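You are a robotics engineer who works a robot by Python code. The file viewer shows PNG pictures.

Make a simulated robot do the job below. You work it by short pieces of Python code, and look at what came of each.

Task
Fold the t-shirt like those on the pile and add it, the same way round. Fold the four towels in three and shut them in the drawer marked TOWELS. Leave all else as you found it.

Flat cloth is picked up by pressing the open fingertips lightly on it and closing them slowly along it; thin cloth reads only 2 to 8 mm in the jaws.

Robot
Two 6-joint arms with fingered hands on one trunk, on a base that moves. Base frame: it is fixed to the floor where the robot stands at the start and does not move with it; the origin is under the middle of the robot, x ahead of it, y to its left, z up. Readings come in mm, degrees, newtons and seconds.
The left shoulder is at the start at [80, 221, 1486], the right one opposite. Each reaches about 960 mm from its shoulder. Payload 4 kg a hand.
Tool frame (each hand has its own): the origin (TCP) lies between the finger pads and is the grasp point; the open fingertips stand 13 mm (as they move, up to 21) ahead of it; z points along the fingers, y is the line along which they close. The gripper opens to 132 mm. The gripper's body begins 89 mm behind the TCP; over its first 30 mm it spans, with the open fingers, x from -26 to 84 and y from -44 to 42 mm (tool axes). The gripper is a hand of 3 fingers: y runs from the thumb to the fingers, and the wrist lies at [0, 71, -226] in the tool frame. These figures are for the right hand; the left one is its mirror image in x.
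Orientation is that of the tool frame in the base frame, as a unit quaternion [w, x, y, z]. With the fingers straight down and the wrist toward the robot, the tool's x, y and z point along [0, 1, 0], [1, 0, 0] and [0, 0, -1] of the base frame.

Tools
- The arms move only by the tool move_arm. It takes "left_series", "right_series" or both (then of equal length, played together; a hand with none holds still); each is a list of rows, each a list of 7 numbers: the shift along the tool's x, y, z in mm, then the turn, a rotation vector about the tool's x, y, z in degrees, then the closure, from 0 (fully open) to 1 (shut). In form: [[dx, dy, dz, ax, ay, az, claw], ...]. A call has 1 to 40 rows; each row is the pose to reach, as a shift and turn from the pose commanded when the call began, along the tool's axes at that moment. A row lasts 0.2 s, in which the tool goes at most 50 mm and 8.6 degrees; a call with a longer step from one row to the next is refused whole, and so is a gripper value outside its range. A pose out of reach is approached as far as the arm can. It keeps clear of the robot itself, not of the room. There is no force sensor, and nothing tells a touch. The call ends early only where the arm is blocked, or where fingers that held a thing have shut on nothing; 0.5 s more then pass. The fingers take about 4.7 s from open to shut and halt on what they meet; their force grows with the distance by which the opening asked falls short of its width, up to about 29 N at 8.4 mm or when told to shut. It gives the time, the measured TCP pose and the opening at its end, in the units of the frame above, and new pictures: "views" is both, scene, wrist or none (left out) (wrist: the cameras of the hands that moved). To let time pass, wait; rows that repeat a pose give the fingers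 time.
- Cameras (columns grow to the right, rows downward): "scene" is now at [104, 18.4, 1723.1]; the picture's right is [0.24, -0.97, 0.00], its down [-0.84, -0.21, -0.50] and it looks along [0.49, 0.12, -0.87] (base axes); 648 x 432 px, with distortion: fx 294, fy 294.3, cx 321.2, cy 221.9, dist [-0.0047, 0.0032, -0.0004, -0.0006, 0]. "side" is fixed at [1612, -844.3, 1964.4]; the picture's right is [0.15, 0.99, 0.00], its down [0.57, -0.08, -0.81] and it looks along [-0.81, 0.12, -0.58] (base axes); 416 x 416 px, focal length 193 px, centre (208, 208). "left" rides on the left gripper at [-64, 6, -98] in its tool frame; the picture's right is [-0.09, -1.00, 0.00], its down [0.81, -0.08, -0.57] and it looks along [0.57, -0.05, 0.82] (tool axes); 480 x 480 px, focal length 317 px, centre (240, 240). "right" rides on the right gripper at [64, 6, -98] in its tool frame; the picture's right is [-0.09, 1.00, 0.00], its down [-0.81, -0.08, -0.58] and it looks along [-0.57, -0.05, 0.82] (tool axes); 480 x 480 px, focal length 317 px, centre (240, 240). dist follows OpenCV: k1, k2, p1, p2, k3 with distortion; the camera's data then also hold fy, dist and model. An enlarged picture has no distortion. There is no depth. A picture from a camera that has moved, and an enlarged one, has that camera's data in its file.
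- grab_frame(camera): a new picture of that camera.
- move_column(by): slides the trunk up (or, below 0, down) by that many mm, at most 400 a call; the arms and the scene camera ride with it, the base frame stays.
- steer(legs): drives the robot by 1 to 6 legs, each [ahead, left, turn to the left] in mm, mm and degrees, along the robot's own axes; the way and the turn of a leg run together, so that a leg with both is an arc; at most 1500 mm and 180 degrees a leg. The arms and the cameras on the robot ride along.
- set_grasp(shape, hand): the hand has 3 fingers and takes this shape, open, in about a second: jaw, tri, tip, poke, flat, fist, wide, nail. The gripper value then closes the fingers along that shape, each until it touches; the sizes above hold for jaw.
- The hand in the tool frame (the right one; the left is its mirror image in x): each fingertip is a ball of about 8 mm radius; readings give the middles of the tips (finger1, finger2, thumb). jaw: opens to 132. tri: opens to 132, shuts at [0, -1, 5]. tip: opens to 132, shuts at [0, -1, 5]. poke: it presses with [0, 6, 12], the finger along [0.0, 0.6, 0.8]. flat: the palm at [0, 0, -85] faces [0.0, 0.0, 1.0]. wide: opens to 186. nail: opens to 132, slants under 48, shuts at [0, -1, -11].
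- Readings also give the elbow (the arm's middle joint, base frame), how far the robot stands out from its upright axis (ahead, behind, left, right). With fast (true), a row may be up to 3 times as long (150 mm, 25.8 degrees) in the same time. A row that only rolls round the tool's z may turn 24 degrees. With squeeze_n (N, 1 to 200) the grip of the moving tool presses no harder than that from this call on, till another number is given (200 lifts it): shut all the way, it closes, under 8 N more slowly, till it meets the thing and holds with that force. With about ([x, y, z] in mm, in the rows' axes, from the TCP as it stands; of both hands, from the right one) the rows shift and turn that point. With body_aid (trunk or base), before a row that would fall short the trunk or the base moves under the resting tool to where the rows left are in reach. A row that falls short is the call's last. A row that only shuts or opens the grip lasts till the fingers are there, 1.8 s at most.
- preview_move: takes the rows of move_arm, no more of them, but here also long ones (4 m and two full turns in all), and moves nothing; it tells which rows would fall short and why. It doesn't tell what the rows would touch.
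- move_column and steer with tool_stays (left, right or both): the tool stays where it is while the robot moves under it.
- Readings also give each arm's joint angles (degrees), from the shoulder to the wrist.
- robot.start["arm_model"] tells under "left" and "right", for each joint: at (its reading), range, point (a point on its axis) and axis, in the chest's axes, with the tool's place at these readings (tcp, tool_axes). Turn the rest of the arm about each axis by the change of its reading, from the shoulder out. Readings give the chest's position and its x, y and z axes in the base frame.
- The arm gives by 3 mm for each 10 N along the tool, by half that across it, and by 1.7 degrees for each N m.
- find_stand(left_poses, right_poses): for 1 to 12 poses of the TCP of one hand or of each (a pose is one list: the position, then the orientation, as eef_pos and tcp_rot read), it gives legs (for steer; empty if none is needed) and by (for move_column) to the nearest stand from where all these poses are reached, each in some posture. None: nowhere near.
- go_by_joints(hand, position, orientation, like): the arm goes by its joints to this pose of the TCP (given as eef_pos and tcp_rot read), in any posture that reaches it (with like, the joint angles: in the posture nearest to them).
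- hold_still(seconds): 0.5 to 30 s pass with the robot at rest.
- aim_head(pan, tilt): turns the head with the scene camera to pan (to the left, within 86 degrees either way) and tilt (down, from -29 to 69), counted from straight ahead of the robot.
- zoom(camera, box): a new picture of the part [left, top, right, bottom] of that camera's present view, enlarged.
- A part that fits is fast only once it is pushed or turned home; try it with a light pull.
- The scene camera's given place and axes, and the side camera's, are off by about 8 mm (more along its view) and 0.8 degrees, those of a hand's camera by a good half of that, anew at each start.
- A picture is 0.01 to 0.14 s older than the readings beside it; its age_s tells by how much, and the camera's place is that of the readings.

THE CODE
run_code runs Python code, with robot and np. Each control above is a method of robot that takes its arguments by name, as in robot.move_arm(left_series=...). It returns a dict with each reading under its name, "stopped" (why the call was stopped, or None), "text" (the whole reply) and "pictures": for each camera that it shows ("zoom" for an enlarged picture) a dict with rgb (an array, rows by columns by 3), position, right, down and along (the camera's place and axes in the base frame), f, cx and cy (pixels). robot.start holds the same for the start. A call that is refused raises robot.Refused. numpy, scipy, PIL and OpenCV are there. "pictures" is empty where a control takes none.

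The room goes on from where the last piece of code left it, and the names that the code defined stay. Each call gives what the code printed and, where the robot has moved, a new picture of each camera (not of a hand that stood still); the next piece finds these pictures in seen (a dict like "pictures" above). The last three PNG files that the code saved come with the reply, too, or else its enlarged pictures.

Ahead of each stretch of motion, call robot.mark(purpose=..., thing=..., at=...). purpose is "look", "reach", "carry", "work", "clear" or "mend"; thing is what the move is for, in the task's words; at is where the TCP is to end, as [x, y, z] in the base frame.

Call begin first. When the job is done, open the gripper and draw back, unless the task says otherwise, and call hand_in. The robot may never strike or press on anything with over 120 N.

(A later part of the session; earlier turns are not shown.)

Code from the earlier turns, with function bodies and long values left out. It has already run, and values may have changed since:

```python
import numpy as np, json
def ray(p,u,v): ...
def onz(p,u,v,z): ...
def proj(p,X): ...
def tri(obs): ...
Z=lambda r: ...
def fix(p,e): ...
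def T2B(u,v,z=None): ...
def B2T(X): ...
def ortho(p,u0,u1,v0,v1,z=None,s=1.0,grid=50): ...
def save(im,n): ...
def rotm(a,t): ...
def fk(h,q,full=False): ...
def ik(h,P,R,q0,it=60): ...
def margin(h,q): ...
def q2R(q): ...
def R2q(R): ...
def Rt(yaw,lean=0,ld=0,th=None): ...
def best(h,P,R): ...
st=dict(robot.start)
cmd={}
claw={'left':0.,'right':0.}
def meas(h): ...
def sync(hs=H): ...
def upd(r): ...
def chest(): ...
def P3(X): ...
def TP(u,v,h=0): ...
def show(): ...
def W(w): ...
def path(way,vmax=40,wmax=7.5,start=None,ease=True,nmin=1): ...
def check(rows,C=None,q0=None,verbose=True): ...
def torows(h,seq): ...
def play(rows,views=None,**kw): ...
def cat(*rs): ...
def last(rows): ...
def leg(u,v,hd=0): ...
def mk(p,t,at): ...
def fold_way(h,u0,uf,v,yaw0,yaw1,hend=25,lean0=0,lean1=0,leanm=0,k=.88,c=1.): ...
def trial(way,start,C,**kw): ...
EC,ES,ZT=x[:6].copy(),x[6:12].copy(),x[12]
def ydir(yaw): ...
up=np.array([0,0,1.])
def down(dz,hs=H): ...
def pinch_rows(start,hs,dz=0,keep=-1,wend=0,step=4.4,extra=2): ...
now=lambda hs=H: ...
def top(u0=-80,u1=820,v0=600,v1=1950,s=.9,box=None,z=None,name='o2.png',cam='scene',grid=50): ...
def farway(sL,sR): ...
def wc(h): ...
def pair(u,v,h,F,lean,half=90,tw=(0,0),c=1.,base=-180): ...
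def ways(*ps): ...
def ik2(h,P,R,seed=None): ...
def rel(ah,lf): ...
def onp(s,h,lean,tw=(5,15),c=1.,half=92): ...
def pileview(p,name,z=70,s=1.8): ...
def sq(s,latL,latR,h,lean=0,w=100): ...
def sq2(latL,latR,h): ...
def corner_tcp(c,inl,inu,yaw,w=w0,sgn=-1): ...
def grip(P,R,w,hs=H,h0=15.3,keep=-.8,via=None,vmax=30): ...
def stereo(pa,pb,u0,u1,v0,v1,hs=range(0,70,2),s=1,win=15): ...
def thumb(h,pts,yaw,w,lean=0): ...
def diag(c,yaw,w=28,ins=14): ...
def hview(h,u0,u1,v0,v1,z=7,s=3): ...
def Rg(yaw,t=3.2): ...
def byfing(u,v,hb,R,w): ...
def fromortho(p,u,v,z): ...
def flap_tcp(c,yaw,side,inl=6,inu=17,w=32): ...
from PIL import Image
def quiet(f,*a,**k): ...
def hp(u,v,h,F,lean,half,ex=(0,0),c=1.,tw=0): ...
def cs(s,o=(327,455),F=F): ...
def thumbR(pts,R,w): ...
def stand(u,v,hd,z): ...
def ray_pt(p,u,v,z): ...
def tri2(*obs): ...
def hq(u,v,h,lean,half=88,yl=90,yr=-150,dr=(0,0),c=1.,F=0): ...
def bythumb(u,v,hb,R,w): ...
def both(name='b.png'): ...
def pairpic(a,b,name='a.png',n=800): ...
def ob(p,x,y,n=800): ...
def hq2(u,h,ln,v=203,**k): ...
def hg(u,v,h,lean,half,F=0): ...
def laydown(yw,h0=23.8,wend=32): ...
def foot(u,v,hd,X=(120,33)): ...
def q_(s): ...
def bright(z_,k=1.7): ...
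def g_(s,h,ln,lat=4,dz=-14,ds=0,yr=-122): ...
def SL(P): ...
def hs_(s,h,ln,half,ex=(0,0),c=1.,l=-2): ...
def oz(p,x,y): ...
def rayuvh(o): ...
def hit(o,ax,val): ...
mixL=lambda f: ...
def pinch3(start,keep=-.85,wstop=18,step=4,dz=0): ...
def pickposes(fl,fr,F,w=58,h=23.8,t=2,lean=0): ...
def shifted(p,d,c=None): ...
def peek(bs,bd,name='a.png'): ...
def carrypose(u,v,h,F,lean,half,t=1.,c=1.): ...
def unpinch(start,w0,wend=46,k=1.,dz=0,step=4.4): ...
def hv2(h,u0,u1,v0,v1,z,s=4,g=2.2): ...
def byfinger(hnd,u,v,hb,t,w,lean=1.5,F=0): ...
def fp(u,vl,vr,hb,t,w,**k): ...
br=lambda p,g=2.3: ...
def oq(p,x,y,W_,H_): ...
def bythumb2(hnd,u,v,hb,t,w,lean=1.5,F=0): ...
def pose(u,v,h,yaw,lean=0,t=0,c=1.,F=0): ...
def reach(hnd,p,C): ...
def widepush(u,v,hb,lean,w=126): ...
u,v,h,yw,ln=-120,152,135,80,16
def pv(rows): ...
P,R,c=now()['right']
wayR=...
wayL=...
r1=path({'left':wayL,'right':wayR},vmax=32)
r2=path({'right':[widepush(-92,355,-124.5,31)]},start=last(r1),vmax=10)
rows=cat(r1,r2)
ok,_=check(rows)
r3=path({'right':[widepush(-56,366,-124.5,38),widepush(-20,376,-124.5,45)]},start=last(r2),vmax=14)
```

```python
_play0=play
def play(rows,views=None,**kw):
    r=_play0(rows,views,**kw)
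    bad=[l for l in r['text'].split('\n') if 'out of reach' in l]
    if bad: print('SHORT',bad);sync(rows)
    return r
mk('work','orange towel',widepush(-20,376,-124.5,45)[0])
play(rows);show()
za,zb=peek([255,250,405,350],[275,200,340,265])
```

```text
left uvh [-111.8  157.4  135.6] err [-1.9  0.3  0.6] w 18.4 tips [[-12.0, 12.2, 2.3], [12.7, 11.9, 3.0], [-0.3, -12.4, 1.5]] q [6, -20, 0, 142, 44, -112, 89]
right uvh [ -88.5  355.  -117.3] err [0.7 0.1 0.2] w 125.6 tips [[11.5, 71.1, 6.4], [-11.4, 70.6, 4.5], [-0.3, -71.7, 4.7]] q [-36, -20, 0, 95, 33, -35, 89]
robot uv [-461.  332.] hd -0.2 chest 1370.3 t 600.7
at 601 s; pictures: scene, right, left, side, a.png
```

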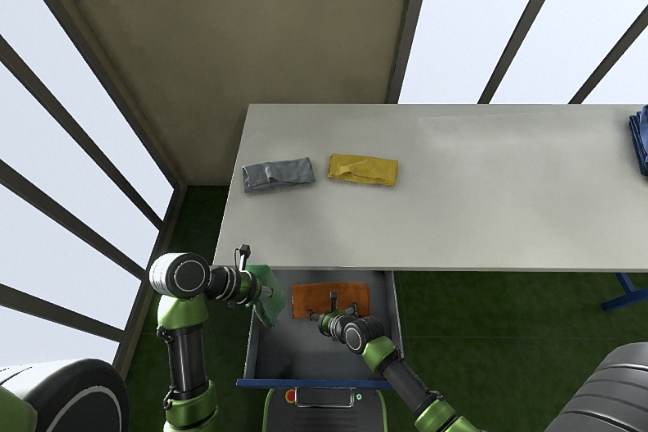

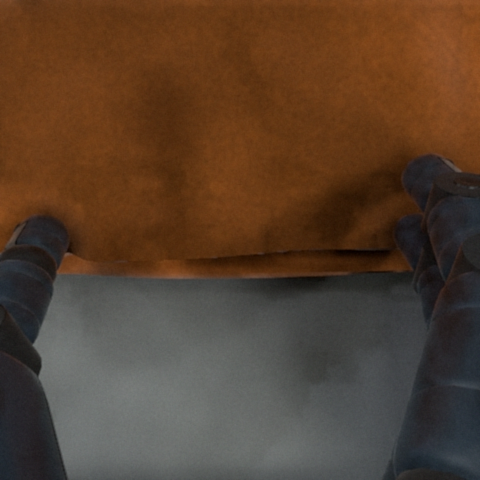

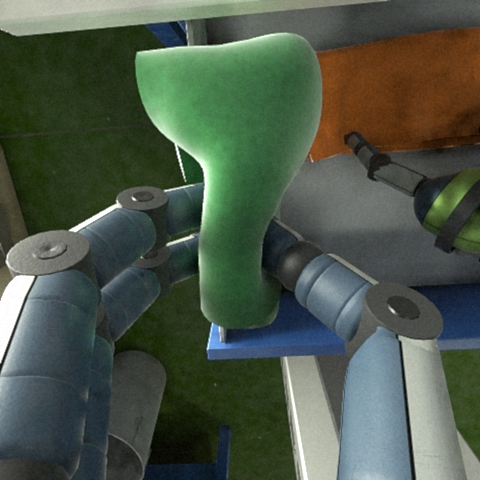

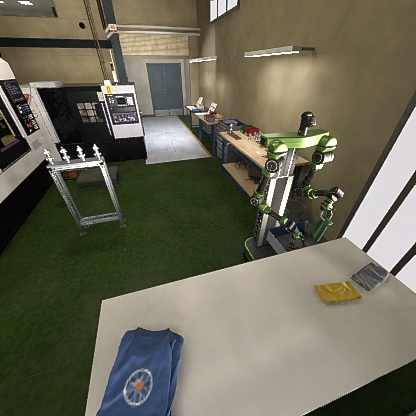

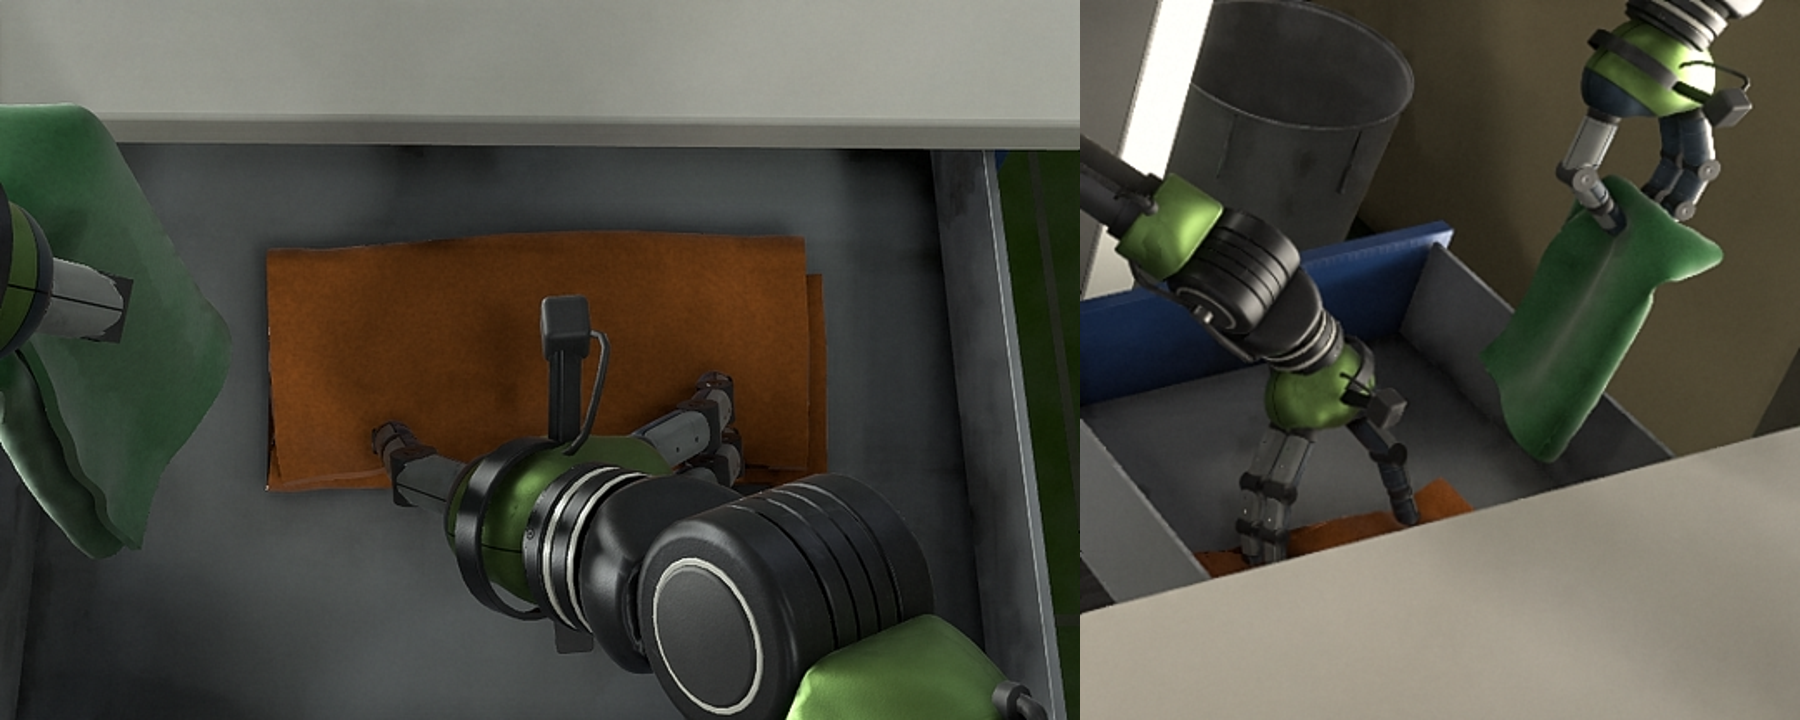

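```python
r3=path({'right':[widepush(-55,368,-124.5,38),widepush(-18,380,-124.5,45)]},vmax=14)
r4=path({'right':[widepush(-24,380,-102,44,122),widepush(-75,410,-70,32,104),pose(-105,440,-50,-90,16,0,W(84))]},start=last(r3),vmax=30)
rows=cat(r3,r4);ok,_=check(rows)
print([(P3(P+R@np.array([84,6,-89])).round(0).tolist()) for P,R,c in rows['right']])
t_=pv(rows);print(t_[:200])
if ok and t_.startswith('every'):
    play(r3)
    mk('clear','orange towel',r4['right'][-1][0])
    play(r4);show()
    p_=top(-300,100,100,560,s=2.2,z=ZT-128,name='a.png')
```

```text
right n 18 bad [] margin 35 dq 6 elbow h 203 end q [-12, -24, 0, 112, 39, -69, 88]
[[-61.0, 355.0, 2.0], [-55.0, 358.0, 3.0], [-48.0, 362.0, 4.0], [-42.0, 366.0, 5.0], [-35.0, 370.0, 5.0], [-28.0, 374.0, 5.0], [-23.0, 377.0, 5.0], [-20.0, 378.0, 5.0], [-22.0, 378.0, 15.0], [-25.0, 378.0, 32.0], [-31.0, 384.0, 43.0], [-40.0, 395.0, 51.0], [-47.0, 405.0, 56.0], [-49.0, 415.0, 59.0], [-50.0, 425.0, 61.0], [-50.0, 435.0, 61.0], [-49.0, 443.0, 60.0], [-49.0, 446.0, 59.0]]
every row is in reach
right fingertips at the last pose, as now bent (base frame): [[588.0, -60.0, 745.0], [566.0, -65.0, 739.0], [555.0, 79.0, 743.0]]
left uvh [-111.6  157.4  135.6] err [-1.7  0.3  0.6] w 18.4 tips [[-12.0, 12.2, 2.3], [12.7, 11.9, 3.0], [-0.3, -12.4, 1.5]] q [6, -20, 0, 142, 44, -112, 89]
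right uvh [-105.1  440.2  -50.1] err [-0.  -0.2 -0.1] w 83.2 tips [[11.8, 48.5, 5.5], [-11.2, 49.4, 4.5], [0.8, -51.4, 4.0]] q [-12, -25, 0, 113, 39, -68, 87]
robot uv [-461.  332.] hd -0.2 chest 1370.3 t 605.7
at 606 s; pictures: scene, right, side, a.png
```

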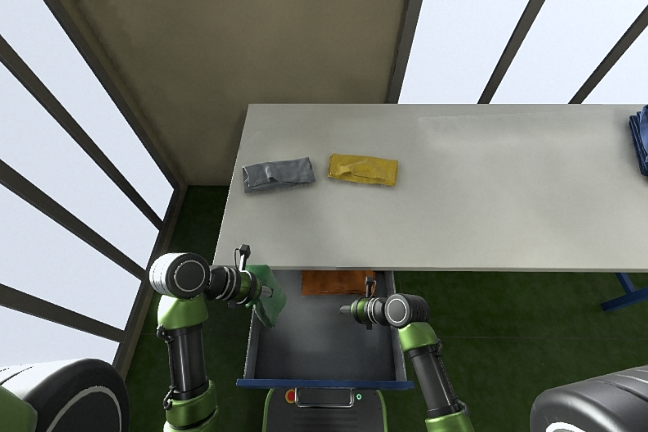

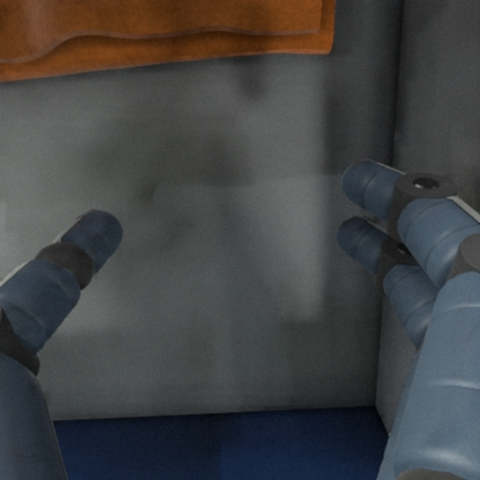

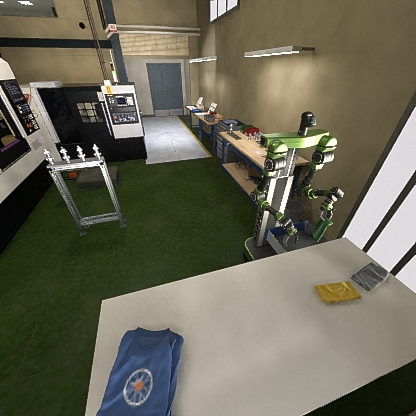

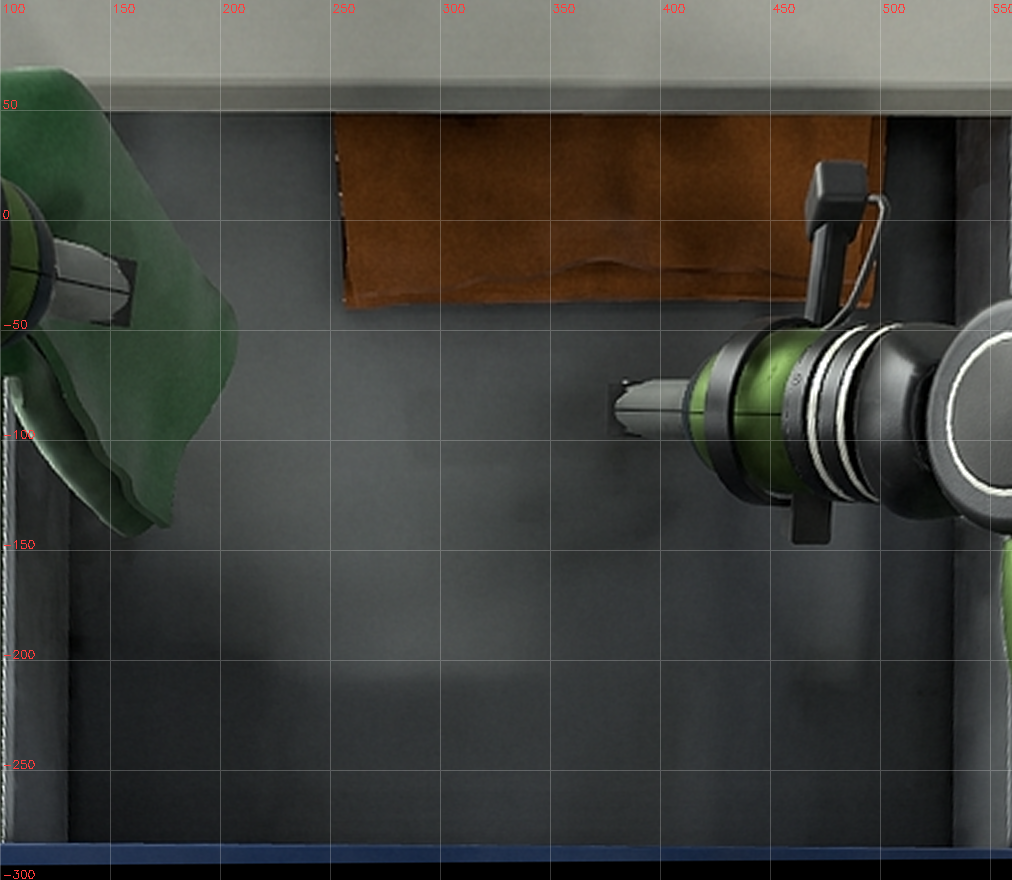

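```python
for ru,cz in ((-530,1450),(-550,1450),(-540,1460)):
    C=stand(ru,332,0,cz);d=TP(ru,332)-TP(-461,332)
    s0={'left':(cmd['left'][0]+d,cmd['left'][1],1.)}
    way={'left':[pose(-205,178,110,45,24),pose(-232,190,70,8,30),pose(-238,190,30,0,28),pose(-205,190,-22,0,21),pose(-150,190,-78,0,12),pose(-106,190,-112,0,5)]}
    print(ru,cz);r=trial(way,s0,C)
    print([reach('left',p,C) for p in way['left']+[pose(-75,190,-117,0,2)]])
    c,Rc=C;print([ik2('left',Rc.T@(p[0]-c),Rc.T@p[1])[0][:4].round(0).tolist() for p in way['left']])
```

```text
-530 1450
 start left [   6.  -23.    0.  130.   41. -101.   78.] 0 elbow [ -36.  208. -359.]
left n 18 bad [] margin 10 dq 14 elbow h 277 end q [-11, 11, 0, 55, 7, -101, 10]
[(0, 11, -104, 50), (0, 14, -101, 29), (0, 15, -99, 24), (0, 13, -102, 18), (0, 12, -103, 13), (0, 14, -100, 10), (0, 18, -96, 8)]
[[-5.0, -28.0, 0.0, 129.0], [-22.0, -31.0, 0.0, 125.0], [-25.0, -30.0, 0.0, 118.0], [-19.0, -20.0, 0.0, 104.0], [-14.0, -4.0, 0.0, 80.0], [-11.0, 11.0, 0.0, 55.0]]
-550 1450
 start left [   6.  -23.    0.  130.   41. -101.   78.] 0 elbow [ -36.  208. -359.]
left n 18 bad [] margin 9 dq 14 elbow h 276 end q [-11, 15, 0, 50, 6, -99, 10]
[(0, 9, -105, 50), (0, 12, -102, 27), (0, 14, -100, 22), (0, 12, -102, 17), (0, 12, -103, 12), (0, 16, -98, 9), (0, 23, -91, 7)]
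[[-4.0, -24.0, 0.0, 127.0], [-20.0, -28.0, 0.0, 124.0], [-22.0, -27.0, 0.0, 117.0], [-17.0, -17.0, 0.0, 101.0], [-13.0, -1.0, 0.0, 77.0], [-11.0, 15.0, 0.0, 50.0]]
-540 1460
 start left [  6. -24.   0. 128.  40. -99.  77.] 0 elbow [ -38.  208. -358.]
left n 18 bad [] margin 11 dq 14 elbow h 286 end q [-11, 14, 0, 49, 6, -97, 10]
[(0, 11, -103, 49), (0, 14, -100, 28), (0, 16, -98, 23), (0, 14, -100, 18), (0, 14, -101, 12), (0, 18, -97, 9), (0, 22, -89, 7)]
[[-4.0, -26.0, 0.0, 127.0], [-21.0, -30.0, 0.0, 123.0], [-23.0, -28.0, 0.0, 116.0], [-18.0, -18.0, 0.0, 101.0], [-13.0, -2.0, 0.0, 76.0], [-11.0, 14.0, 0.0, 49.0]]
at 606 s; pictures: none, as the robot has not moved
```

```python
mk('carry','green towel',TP(-106,190,-112))
upd(robot.move_column(by=85,tool_stays='left'));print([l for l in st['text'].split('\n') if 'reach' in l]);sync()
upd(robot.steer(legs=[leg(-545,332,0)]));sync();show()
way={'left':[pose(-210,180,108,45,24),pose(-232,190,70,8,30),pose(-236,191,45,0,29)]}
rows=path(way,vmax=30,wmax=6.5);ok,_=check(rows);t_=pv(rows);print(t_[:300])
```

```text
[]
left uvh [-194.2  156.6  135.1] err [0. 0. 0.] w 18.4 tips [[-12.0, 12.2, 2.3], [12.7, 11.9, 3.0], [-0.3, -12.4, 1.5]] q [6, -24, 0, 130, 40, -100, 77]
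right uvh [-186.5  439.3   34. ] err [0. 0. 0.] w 83.5 tips [[12.3, 49.3, 4.9], [-11.9, 50.0, 5.1], [0.8, -51.4, 4.0]] q [-12, -24, 0, 112, 39, -68, 87]
robot uv [-546.  331.] hd -0.0 chest 1455.0 t 609.5
left n 15 bad [] margin 11 dq 5 elbow h 299 end q [-23, -28, 0, 119, 4, -101, 23]
every row is in reach
left fingertips at the last pose, as now bent (base frame): [[409.0, 224.0, 846.0], [406.0, 247.0, 846.0], [386.0, 232.0, 836.0]]
at 610 s; pictures: scene, right, left, side
```

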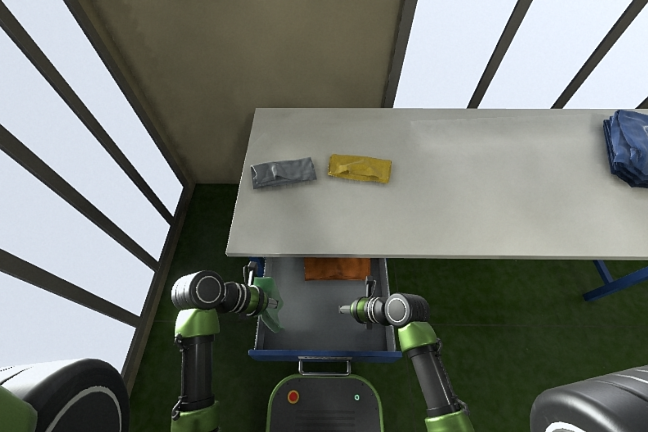

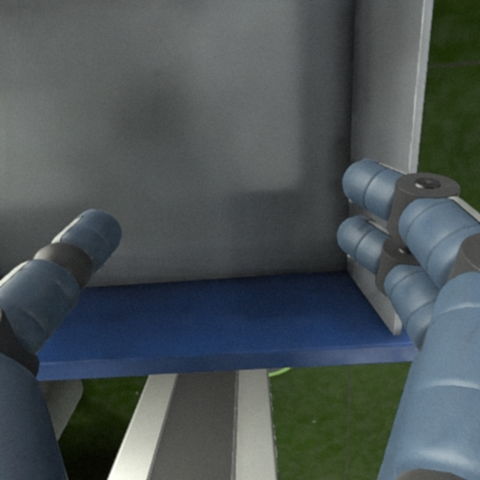

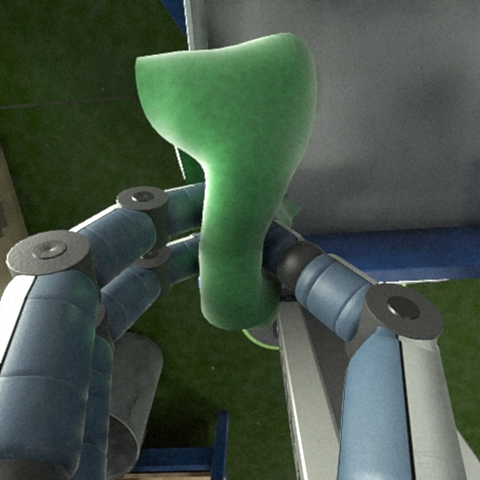

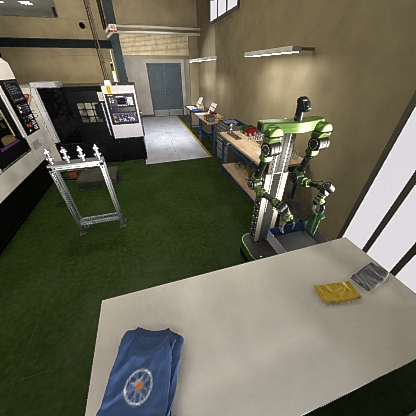

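```python
way={'left':[pose(-206,180,112,45,24),pose(-224,190,76,8,30),pose(-228,191,50,0,29)]}
rows=path(way,vmax=30,wmax=6.5);ok,_=check(rows)
if ok:
    play(rows);show()
    za,zb=peek([225,270,345,350],[275,200,340,265])
```

```text
left n 15 bad [] margin 9 dq 5 elbow h 299 end q [-22, -27, 0, 119, 4, -102, 23]
left uvh [-229.   190.4   50.4] err [-1.1  0.4  0.4] w 16.9 tips [[-11.2, 11.1, 2.1], [11.6, 10.8, 3.7], [-0.2, -10.9, 0.9]] q [-23, -28, 0, 120, 4, -102, 23]
right uvh [-187.6  439.3   34.5] err [-1.1 -0.1  0.5] w 83.5 tips [[12.3, 49.3, 4.9], [-11.9, 50.0, 5.1], [0.8, -51.4, 4.0]] q [-12, -24, 0, 112, 39, -68, 87]
robot uv [-546.  331.] hd -0.0 chest 1455.1 t 615.3
at 615 s; pictures: scene, left, side, a.png
```

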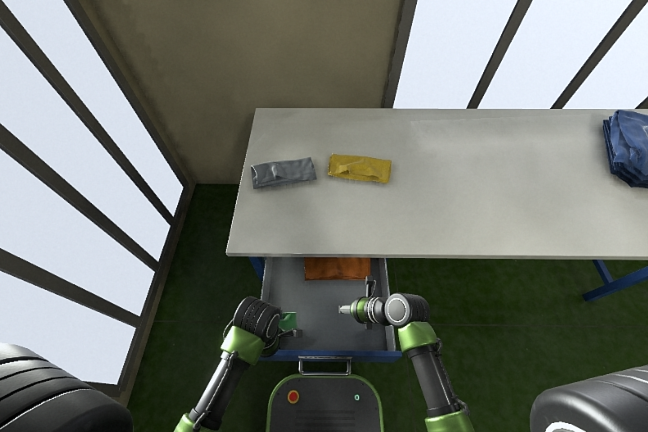

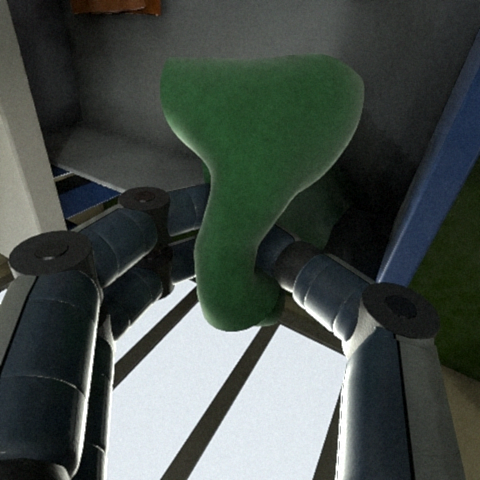

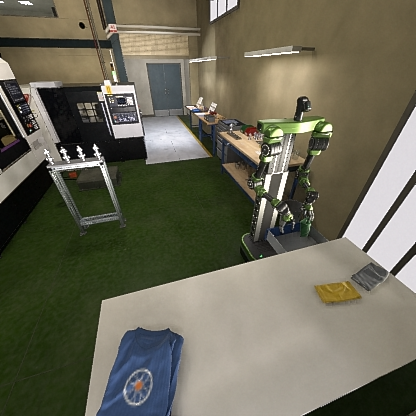

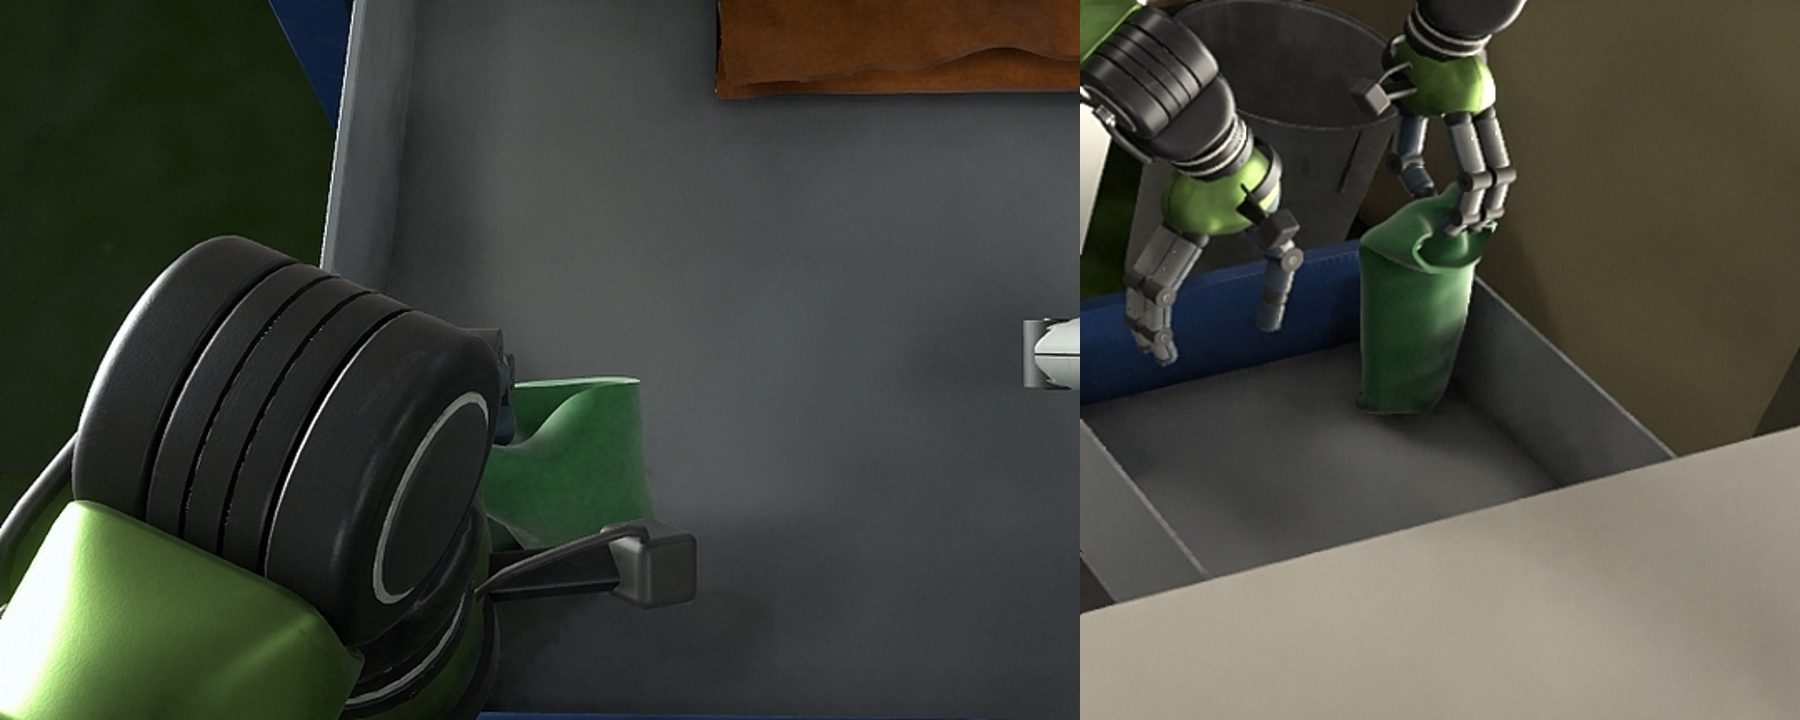

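```python
for v_ in (170,190,210,240): print(v_,hit(oq(zb,325,412,720,720),1,v_),hit(oq(zb,278,409,720,720),1,v_+30))
way={'left':[pose(-214,191,28,0,26),pose(-186,191,-4,0,22),pose(-150,191,-46,0,16),pose(-122,191,-84,0,12),pose(-108,191,-104,0,10)]}
rows=path(way,vmax=17);ok,_=check(rows)
print(pv(rows)[:100])
```

```text
170 [-220.7  170.  -165.8] [-241.4  200.  -172.8]
190 [-204.7  190.  -144.9] [-224.7  220.  -151.3]
210 [-188.8  210.  -124.1] [-208.1  240.  -129.9]
240 [-164.8  240.   -92.8] [-183.   270.   -97.7]
left n 14 bad [] margin 10 dq 6 elbow h 281 end q [-11, 9, 0, 59, 6, -97, 11]
every row is in reach
left fingertips at the last pose, as now bent (base frame): [[535.0, 244.0, 69
at 616 s; pictures: scene, side
```

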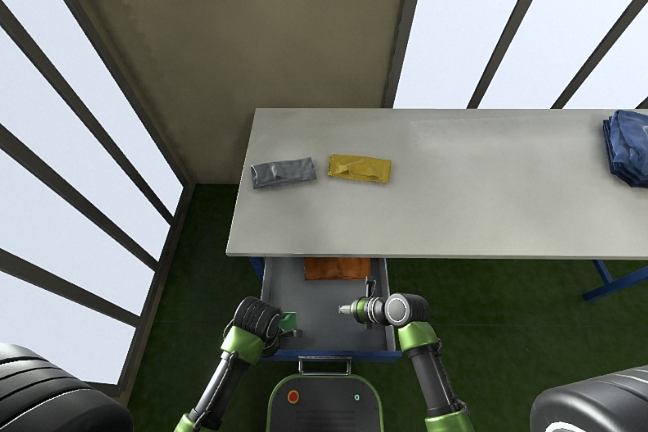

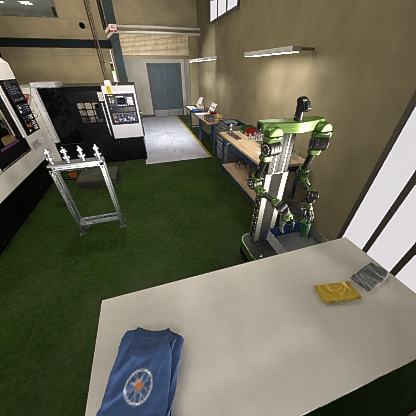

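```python
way={'left':[pose(-248,190,38,0,26),pose(-222,190,27,0,23),pose(-180,190,8,0,21),pose(-140,190,-28,0,17),pose(-112,190,-66,0,14)]}
rows=path(way,vmax=17);ok,_=check(rows)
t_=pv(rows);print(t_[:200])
if ok and t_.startswith('every'):
    play(rows);show()
    za,zb=peek([225,260,345,340],[275,200,340,265])
```

```text
left n 14 bad [] margin 7 dq 5 elbow h 281 end q [-12, 3, 0, 74, 5, -102, 12]
every row is in reach
left fingertips at the last pose, as now bent (base frame): [[531.0, 244.0, 732.0], [528.0, 268.0, 732.0], [508.0, 252.0, 728.0]]
left uvh [-112.2  190.   -65.5] err [-0.2 -0.   0.5] w 16.2 tips [[-12.3, 9.9, 3.1], [11.9, 9.9, 3.8], [-0.3, -12.1, 0.7]] q [-12, 2, 0, 75, 5, -102, 12]
right uvh [-187.2  439.4   34.3] err [-0.7 -0.2  0.3] w 83.5 tips [[12.3, 49.3, 4.9], [-11.9, 50.0, 5.1], [0.8, -51.4, 4.0]] q [-12, -24, 0, 113, 39, -68, 87]
robot uv [-546.  331.] hd -0.0 chest 1455.1 t 619.3
at 619 s; pictures: scene, left, side, a.png
```

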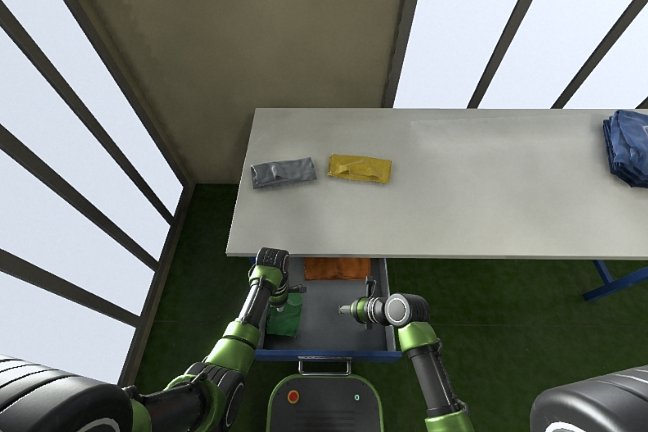

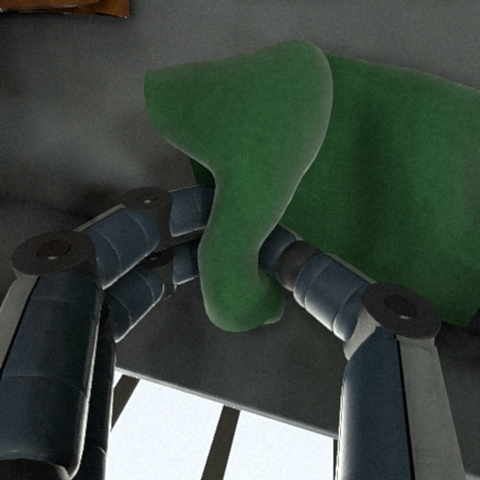

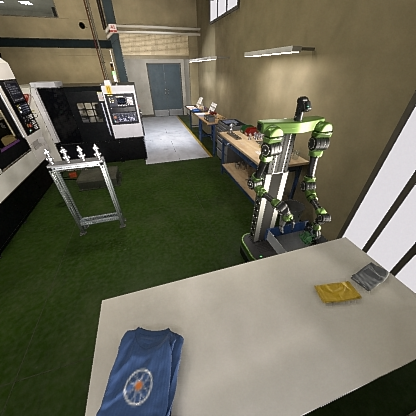

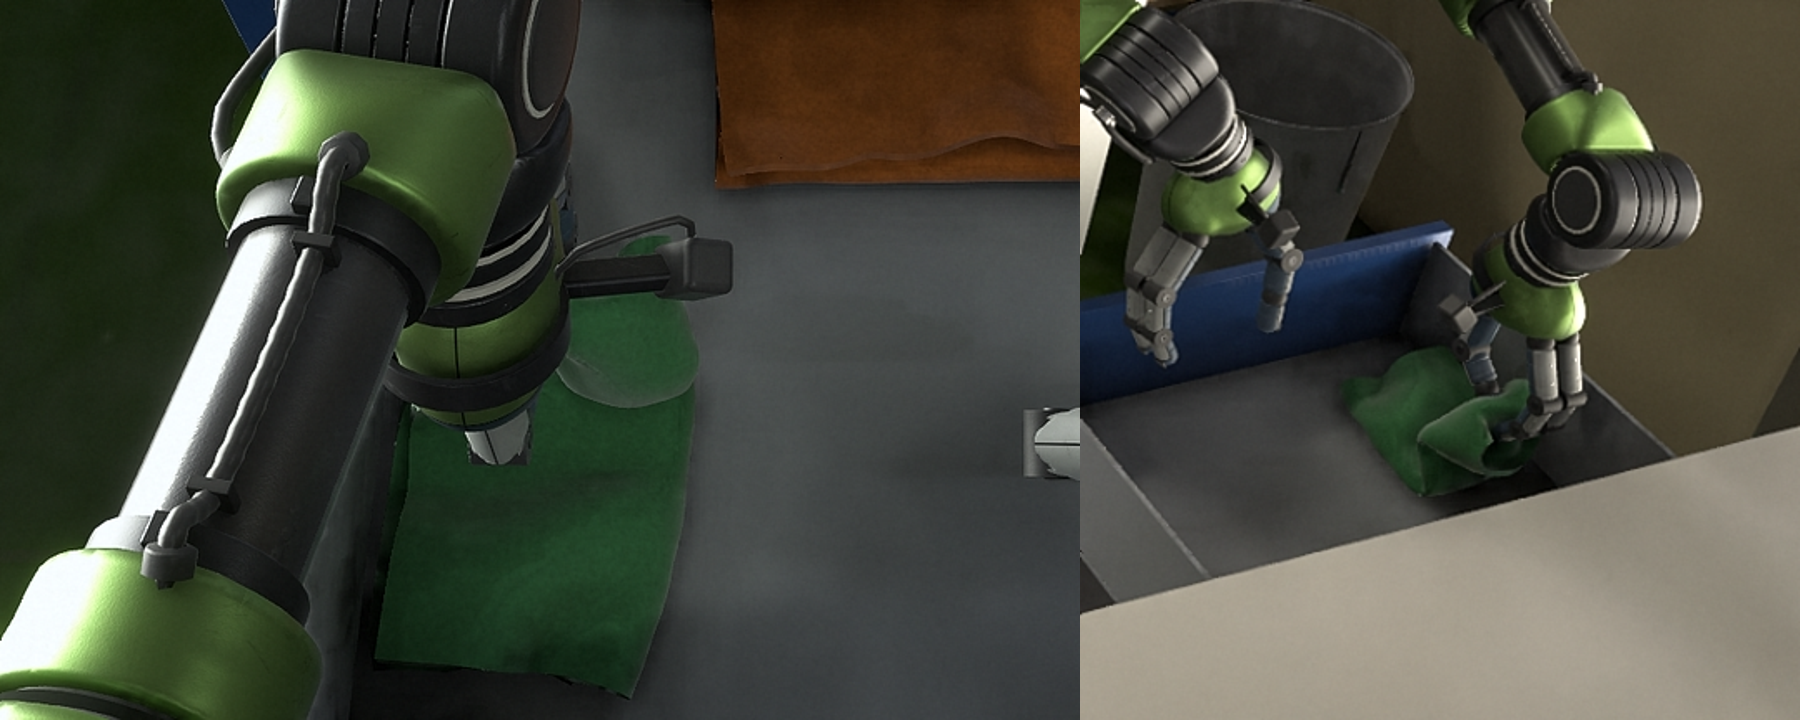

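```python
print(hit(oq(za,632,697,1080,720),2,-130),hit(oq(za,378,660,1080,720),2,-130),hit(oq(za,693,420,1080,720),2,-130))
way={'left':[pose(-92,191,-90,0,11),pose(-82,191,-106,0,8),pose(-82,191,-115,0,5)]}
rows=path(way,vmax=12);ok,_=check(rows)
if ok:
    play(rows);show()
    za,zb=peek([225,255,345,335],[275,200,340,265])
    Image.fromarray(br(wc('left'),2)).resize((800,800),Image.BICUBIC).save('c.png')
```

```text
[-238.9  233.7 -130. ] [-226.5  138.9 -130. ] [-136.   251.7 -130. ]
left n 7 bad [] margin 13 dq 7 elbow h 286 end q [-10, 20, 0, 39, 6, -94, 9]
left uvh [ -82.2  191.1 -113.1] err [-0.2 -0.2  1.9] w 16.2 tips [[-12.6, 9.3, 2.0], [11.9, 9.9, 3.8], [-0.3, -12.1, 0.7]] q [-10, 19, 0, 43, 6, -96, 9]
right uvh [-187.2  439.5   34.3] err [-0.7 -0.3  0.3] w 83.5 tips [[12.3, 49.3, 4.9], [-11.9, 50.0, 5.1], [0.8, -51.4, 4.0]] q [-12, -25, 0, 113, 39, -68, 87]
robot uv [-546.  331.] hd -0.0 chest 1455.1 t 621.2
at 621 s; pictures: scene, left, side, a.png, c.png
```

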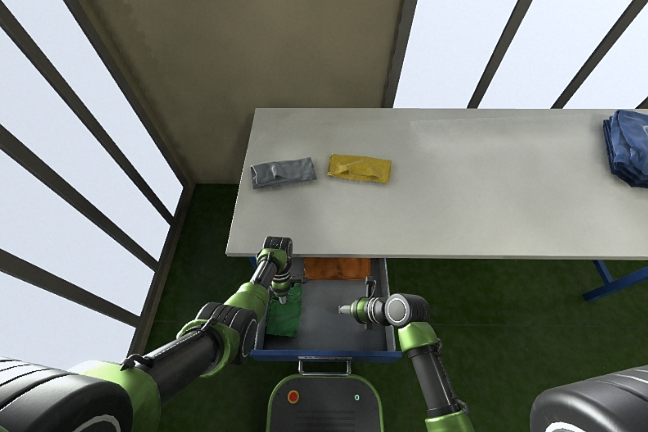

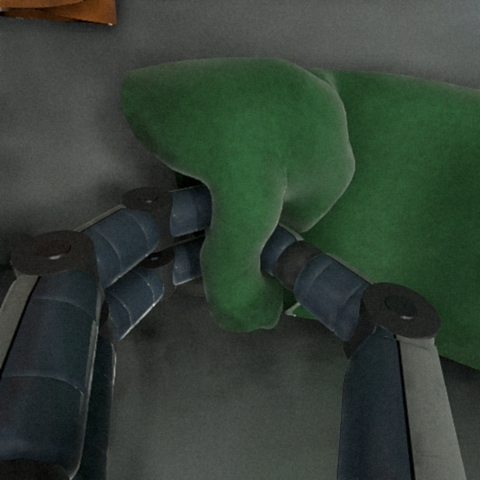

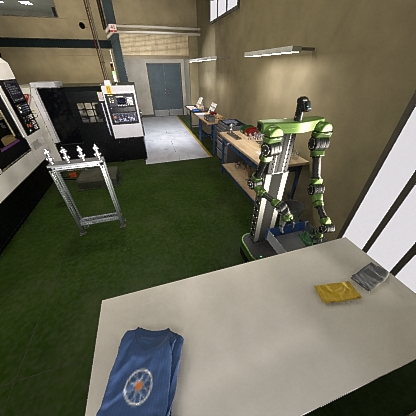

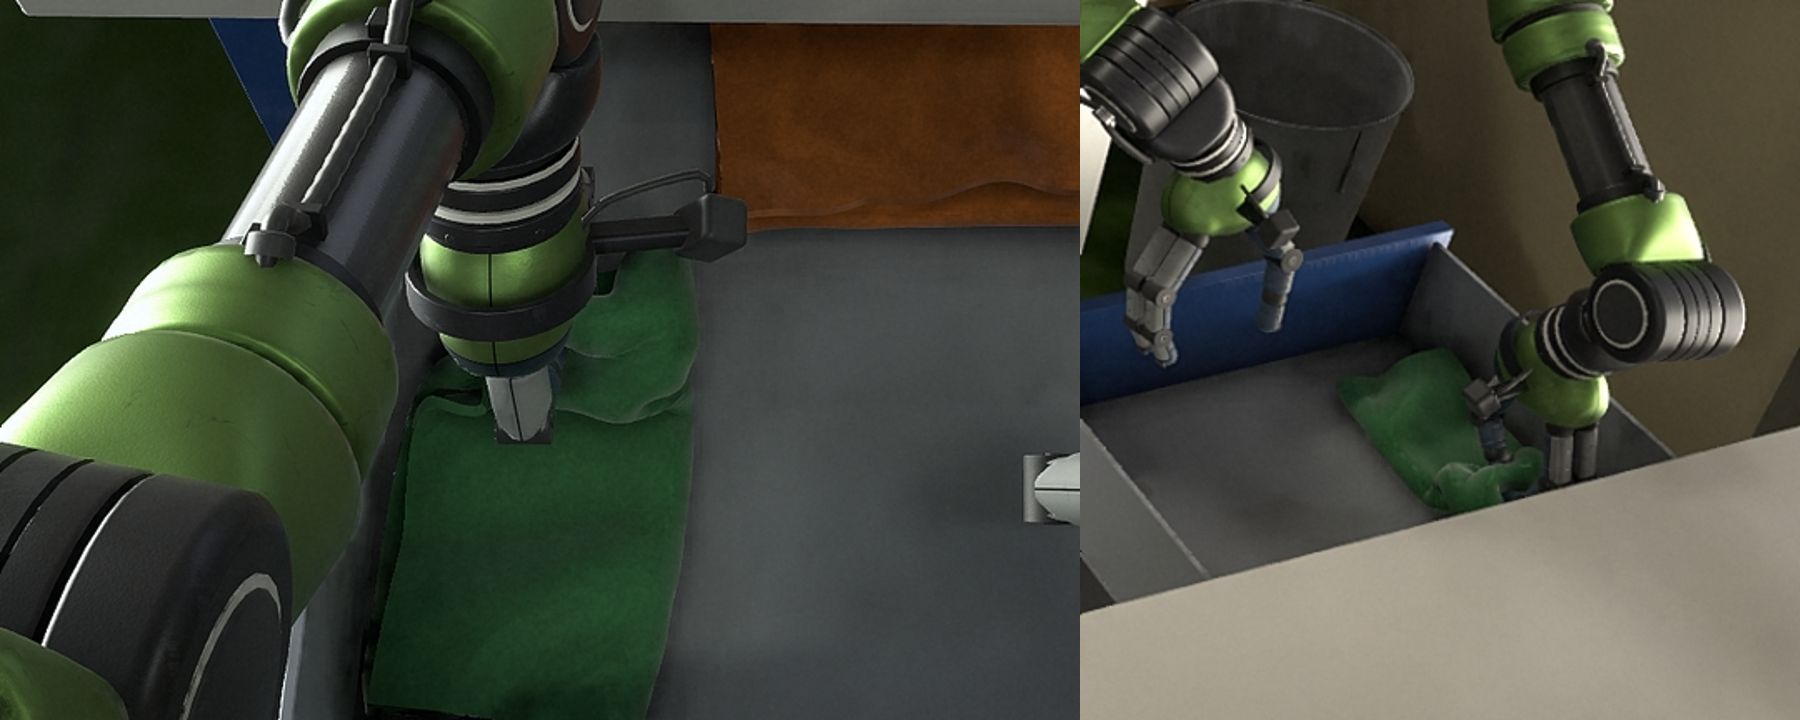

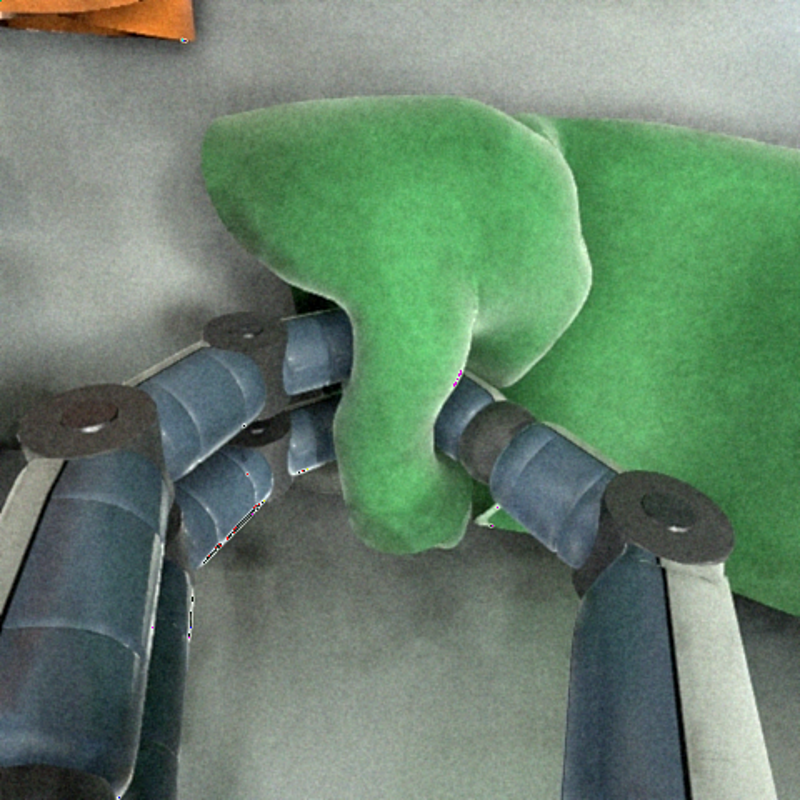

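```python
ws=[12,17,21,25,29,33,37,41,45,49]
seq=[]
for i,w in enumerate(ws):
    f=i/(len(ws)-1);seq.append(pose(-82+max(0,w-16)/2*1.05,191,-115-1.0*f,0,5-4*min(1,2*f),0,W(w)))
rows={'left':seq};ok,_=check(rows)
mk('work','green towel',seq[-1][0])
play(rows);show()
za,zb=peek([225,255,345,335],[275,200,340,265])
Image.fromarray(br(wc('left'),2.)).resize((800,800),Image.BICUBIC).save('c.png')
```

```text
left n 10 bad [(7, 1), (8, 4), (9, 4)] margin 0 dq 8 elbow h 320 end q [-9, 41, 0, 2, 6, -79, 6]
left uvh [ -66.1  190.4 -113.9] err [-1.5  0.4  2.1] w 49.3 tips [[-12.2, 31.3, 4.5], [11.5, 32.0, 4.4], [0.2, -34.5, 4.2]] q [-9, 38, 0, 7, 6, -83, 7]
right uvh [-187.3  439.5   34.4] err [-0.8 -0.3  0.4] w 83.5 tips [[12.3, 49.3, 4.9], [-11.9, 50.0, 5.1], [0.8, -51.4, 4.0]] q [-12, -25, 0, 113, 39, -68, 87]
robot uv [-546.  331.] hd -0.0 chest 1455.3 t 624.1
at 624 s; pictures: scene, left, side, a.png, c.png
```

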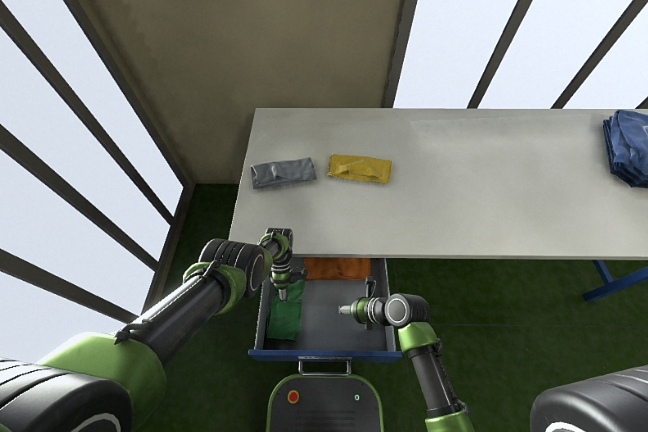

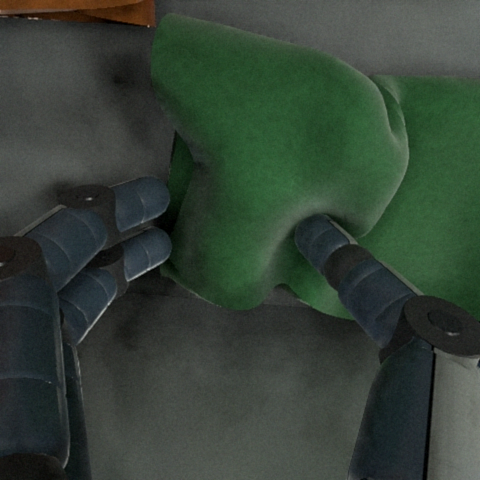

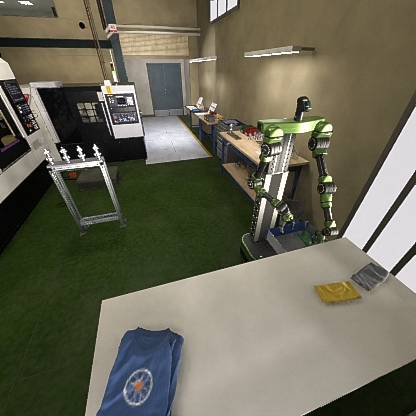

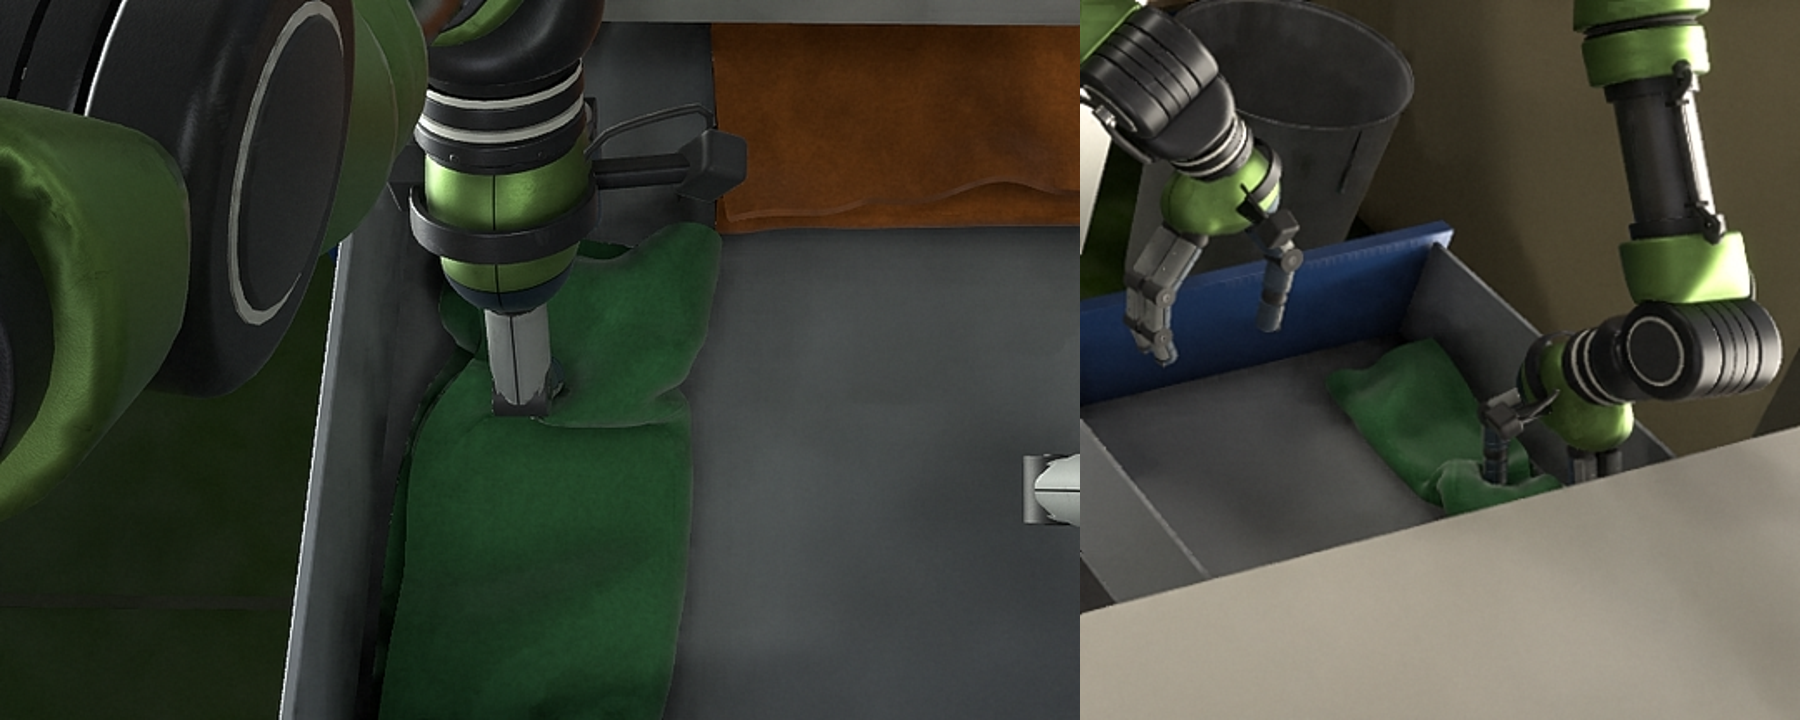

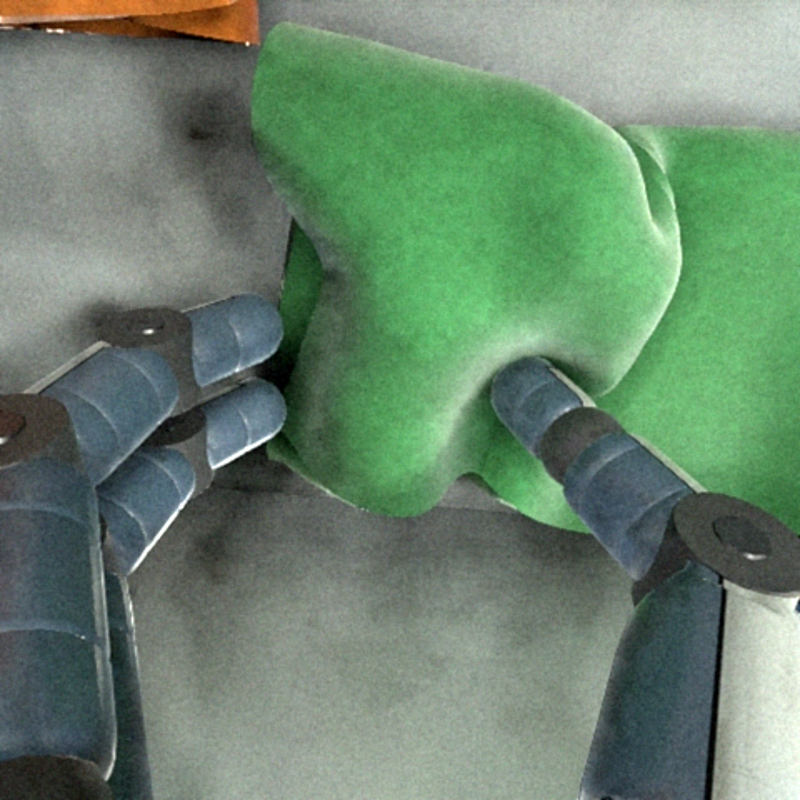

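```python
sync(['left'])
way={'left':[pose(-68,191,-92,0,3,0,W(50)),pose(-85,191,-62,0,9,0,W(46)),pose(-160,191,-62,0,14,0,W(32))]}
rows=path(way,vmax=24);ok,_=check(rows)
mk('clear','green towel',way['left'][-1][0])
play(rows);show()
za,zb=peek([225,255,355,355],[275,200,340,265])
Image.fromarray(br(wc('left'),2.)).resize((800,800),Image.BICUBIC).save('c.png')
```

```text
left n 8 bad [(0, 1219), (1, 1165), (2, 1381), (3, 1277), (4, 1244), (5, 1424), (6, 1188), (7, 1473)] margin 0 dq 198 elbow h 900 end q [49, 124, 0, 2, -66, 73, -172]
SHORT ['left hand out of reach, approached as far as the arm can: row 2 (row 2: joint 3 at its end (1 is at the shoulder); short by 18.0 mm and 2.0 degrees)']
left uvh [ -63.5  191.  -110.5] err [0. 0. 0.] w 49.3 tips [[-12.2, 31.3, 4.5], [11.5, 32.0, 4.4], [-0.5, -32.9, 4.3]] q [-9, 40, 0, 3, 6, -81, 6]
right uvh [-187.2  439.4   34.4] err [-0.7 -0.2  0.4] w 83.5 tips [[12.3, 49.3, 4.9], [-11.9, 50.0, 5.1], [0.8, -51.4, 4.0]] q [-12, -25, 0, 113, 39, -68, 87]
robot uv [-546.  331.] hd -0.0 chest 1455.3 t 625.3
at 625 s; pictures: scene, left, side, a.png, c.png
```

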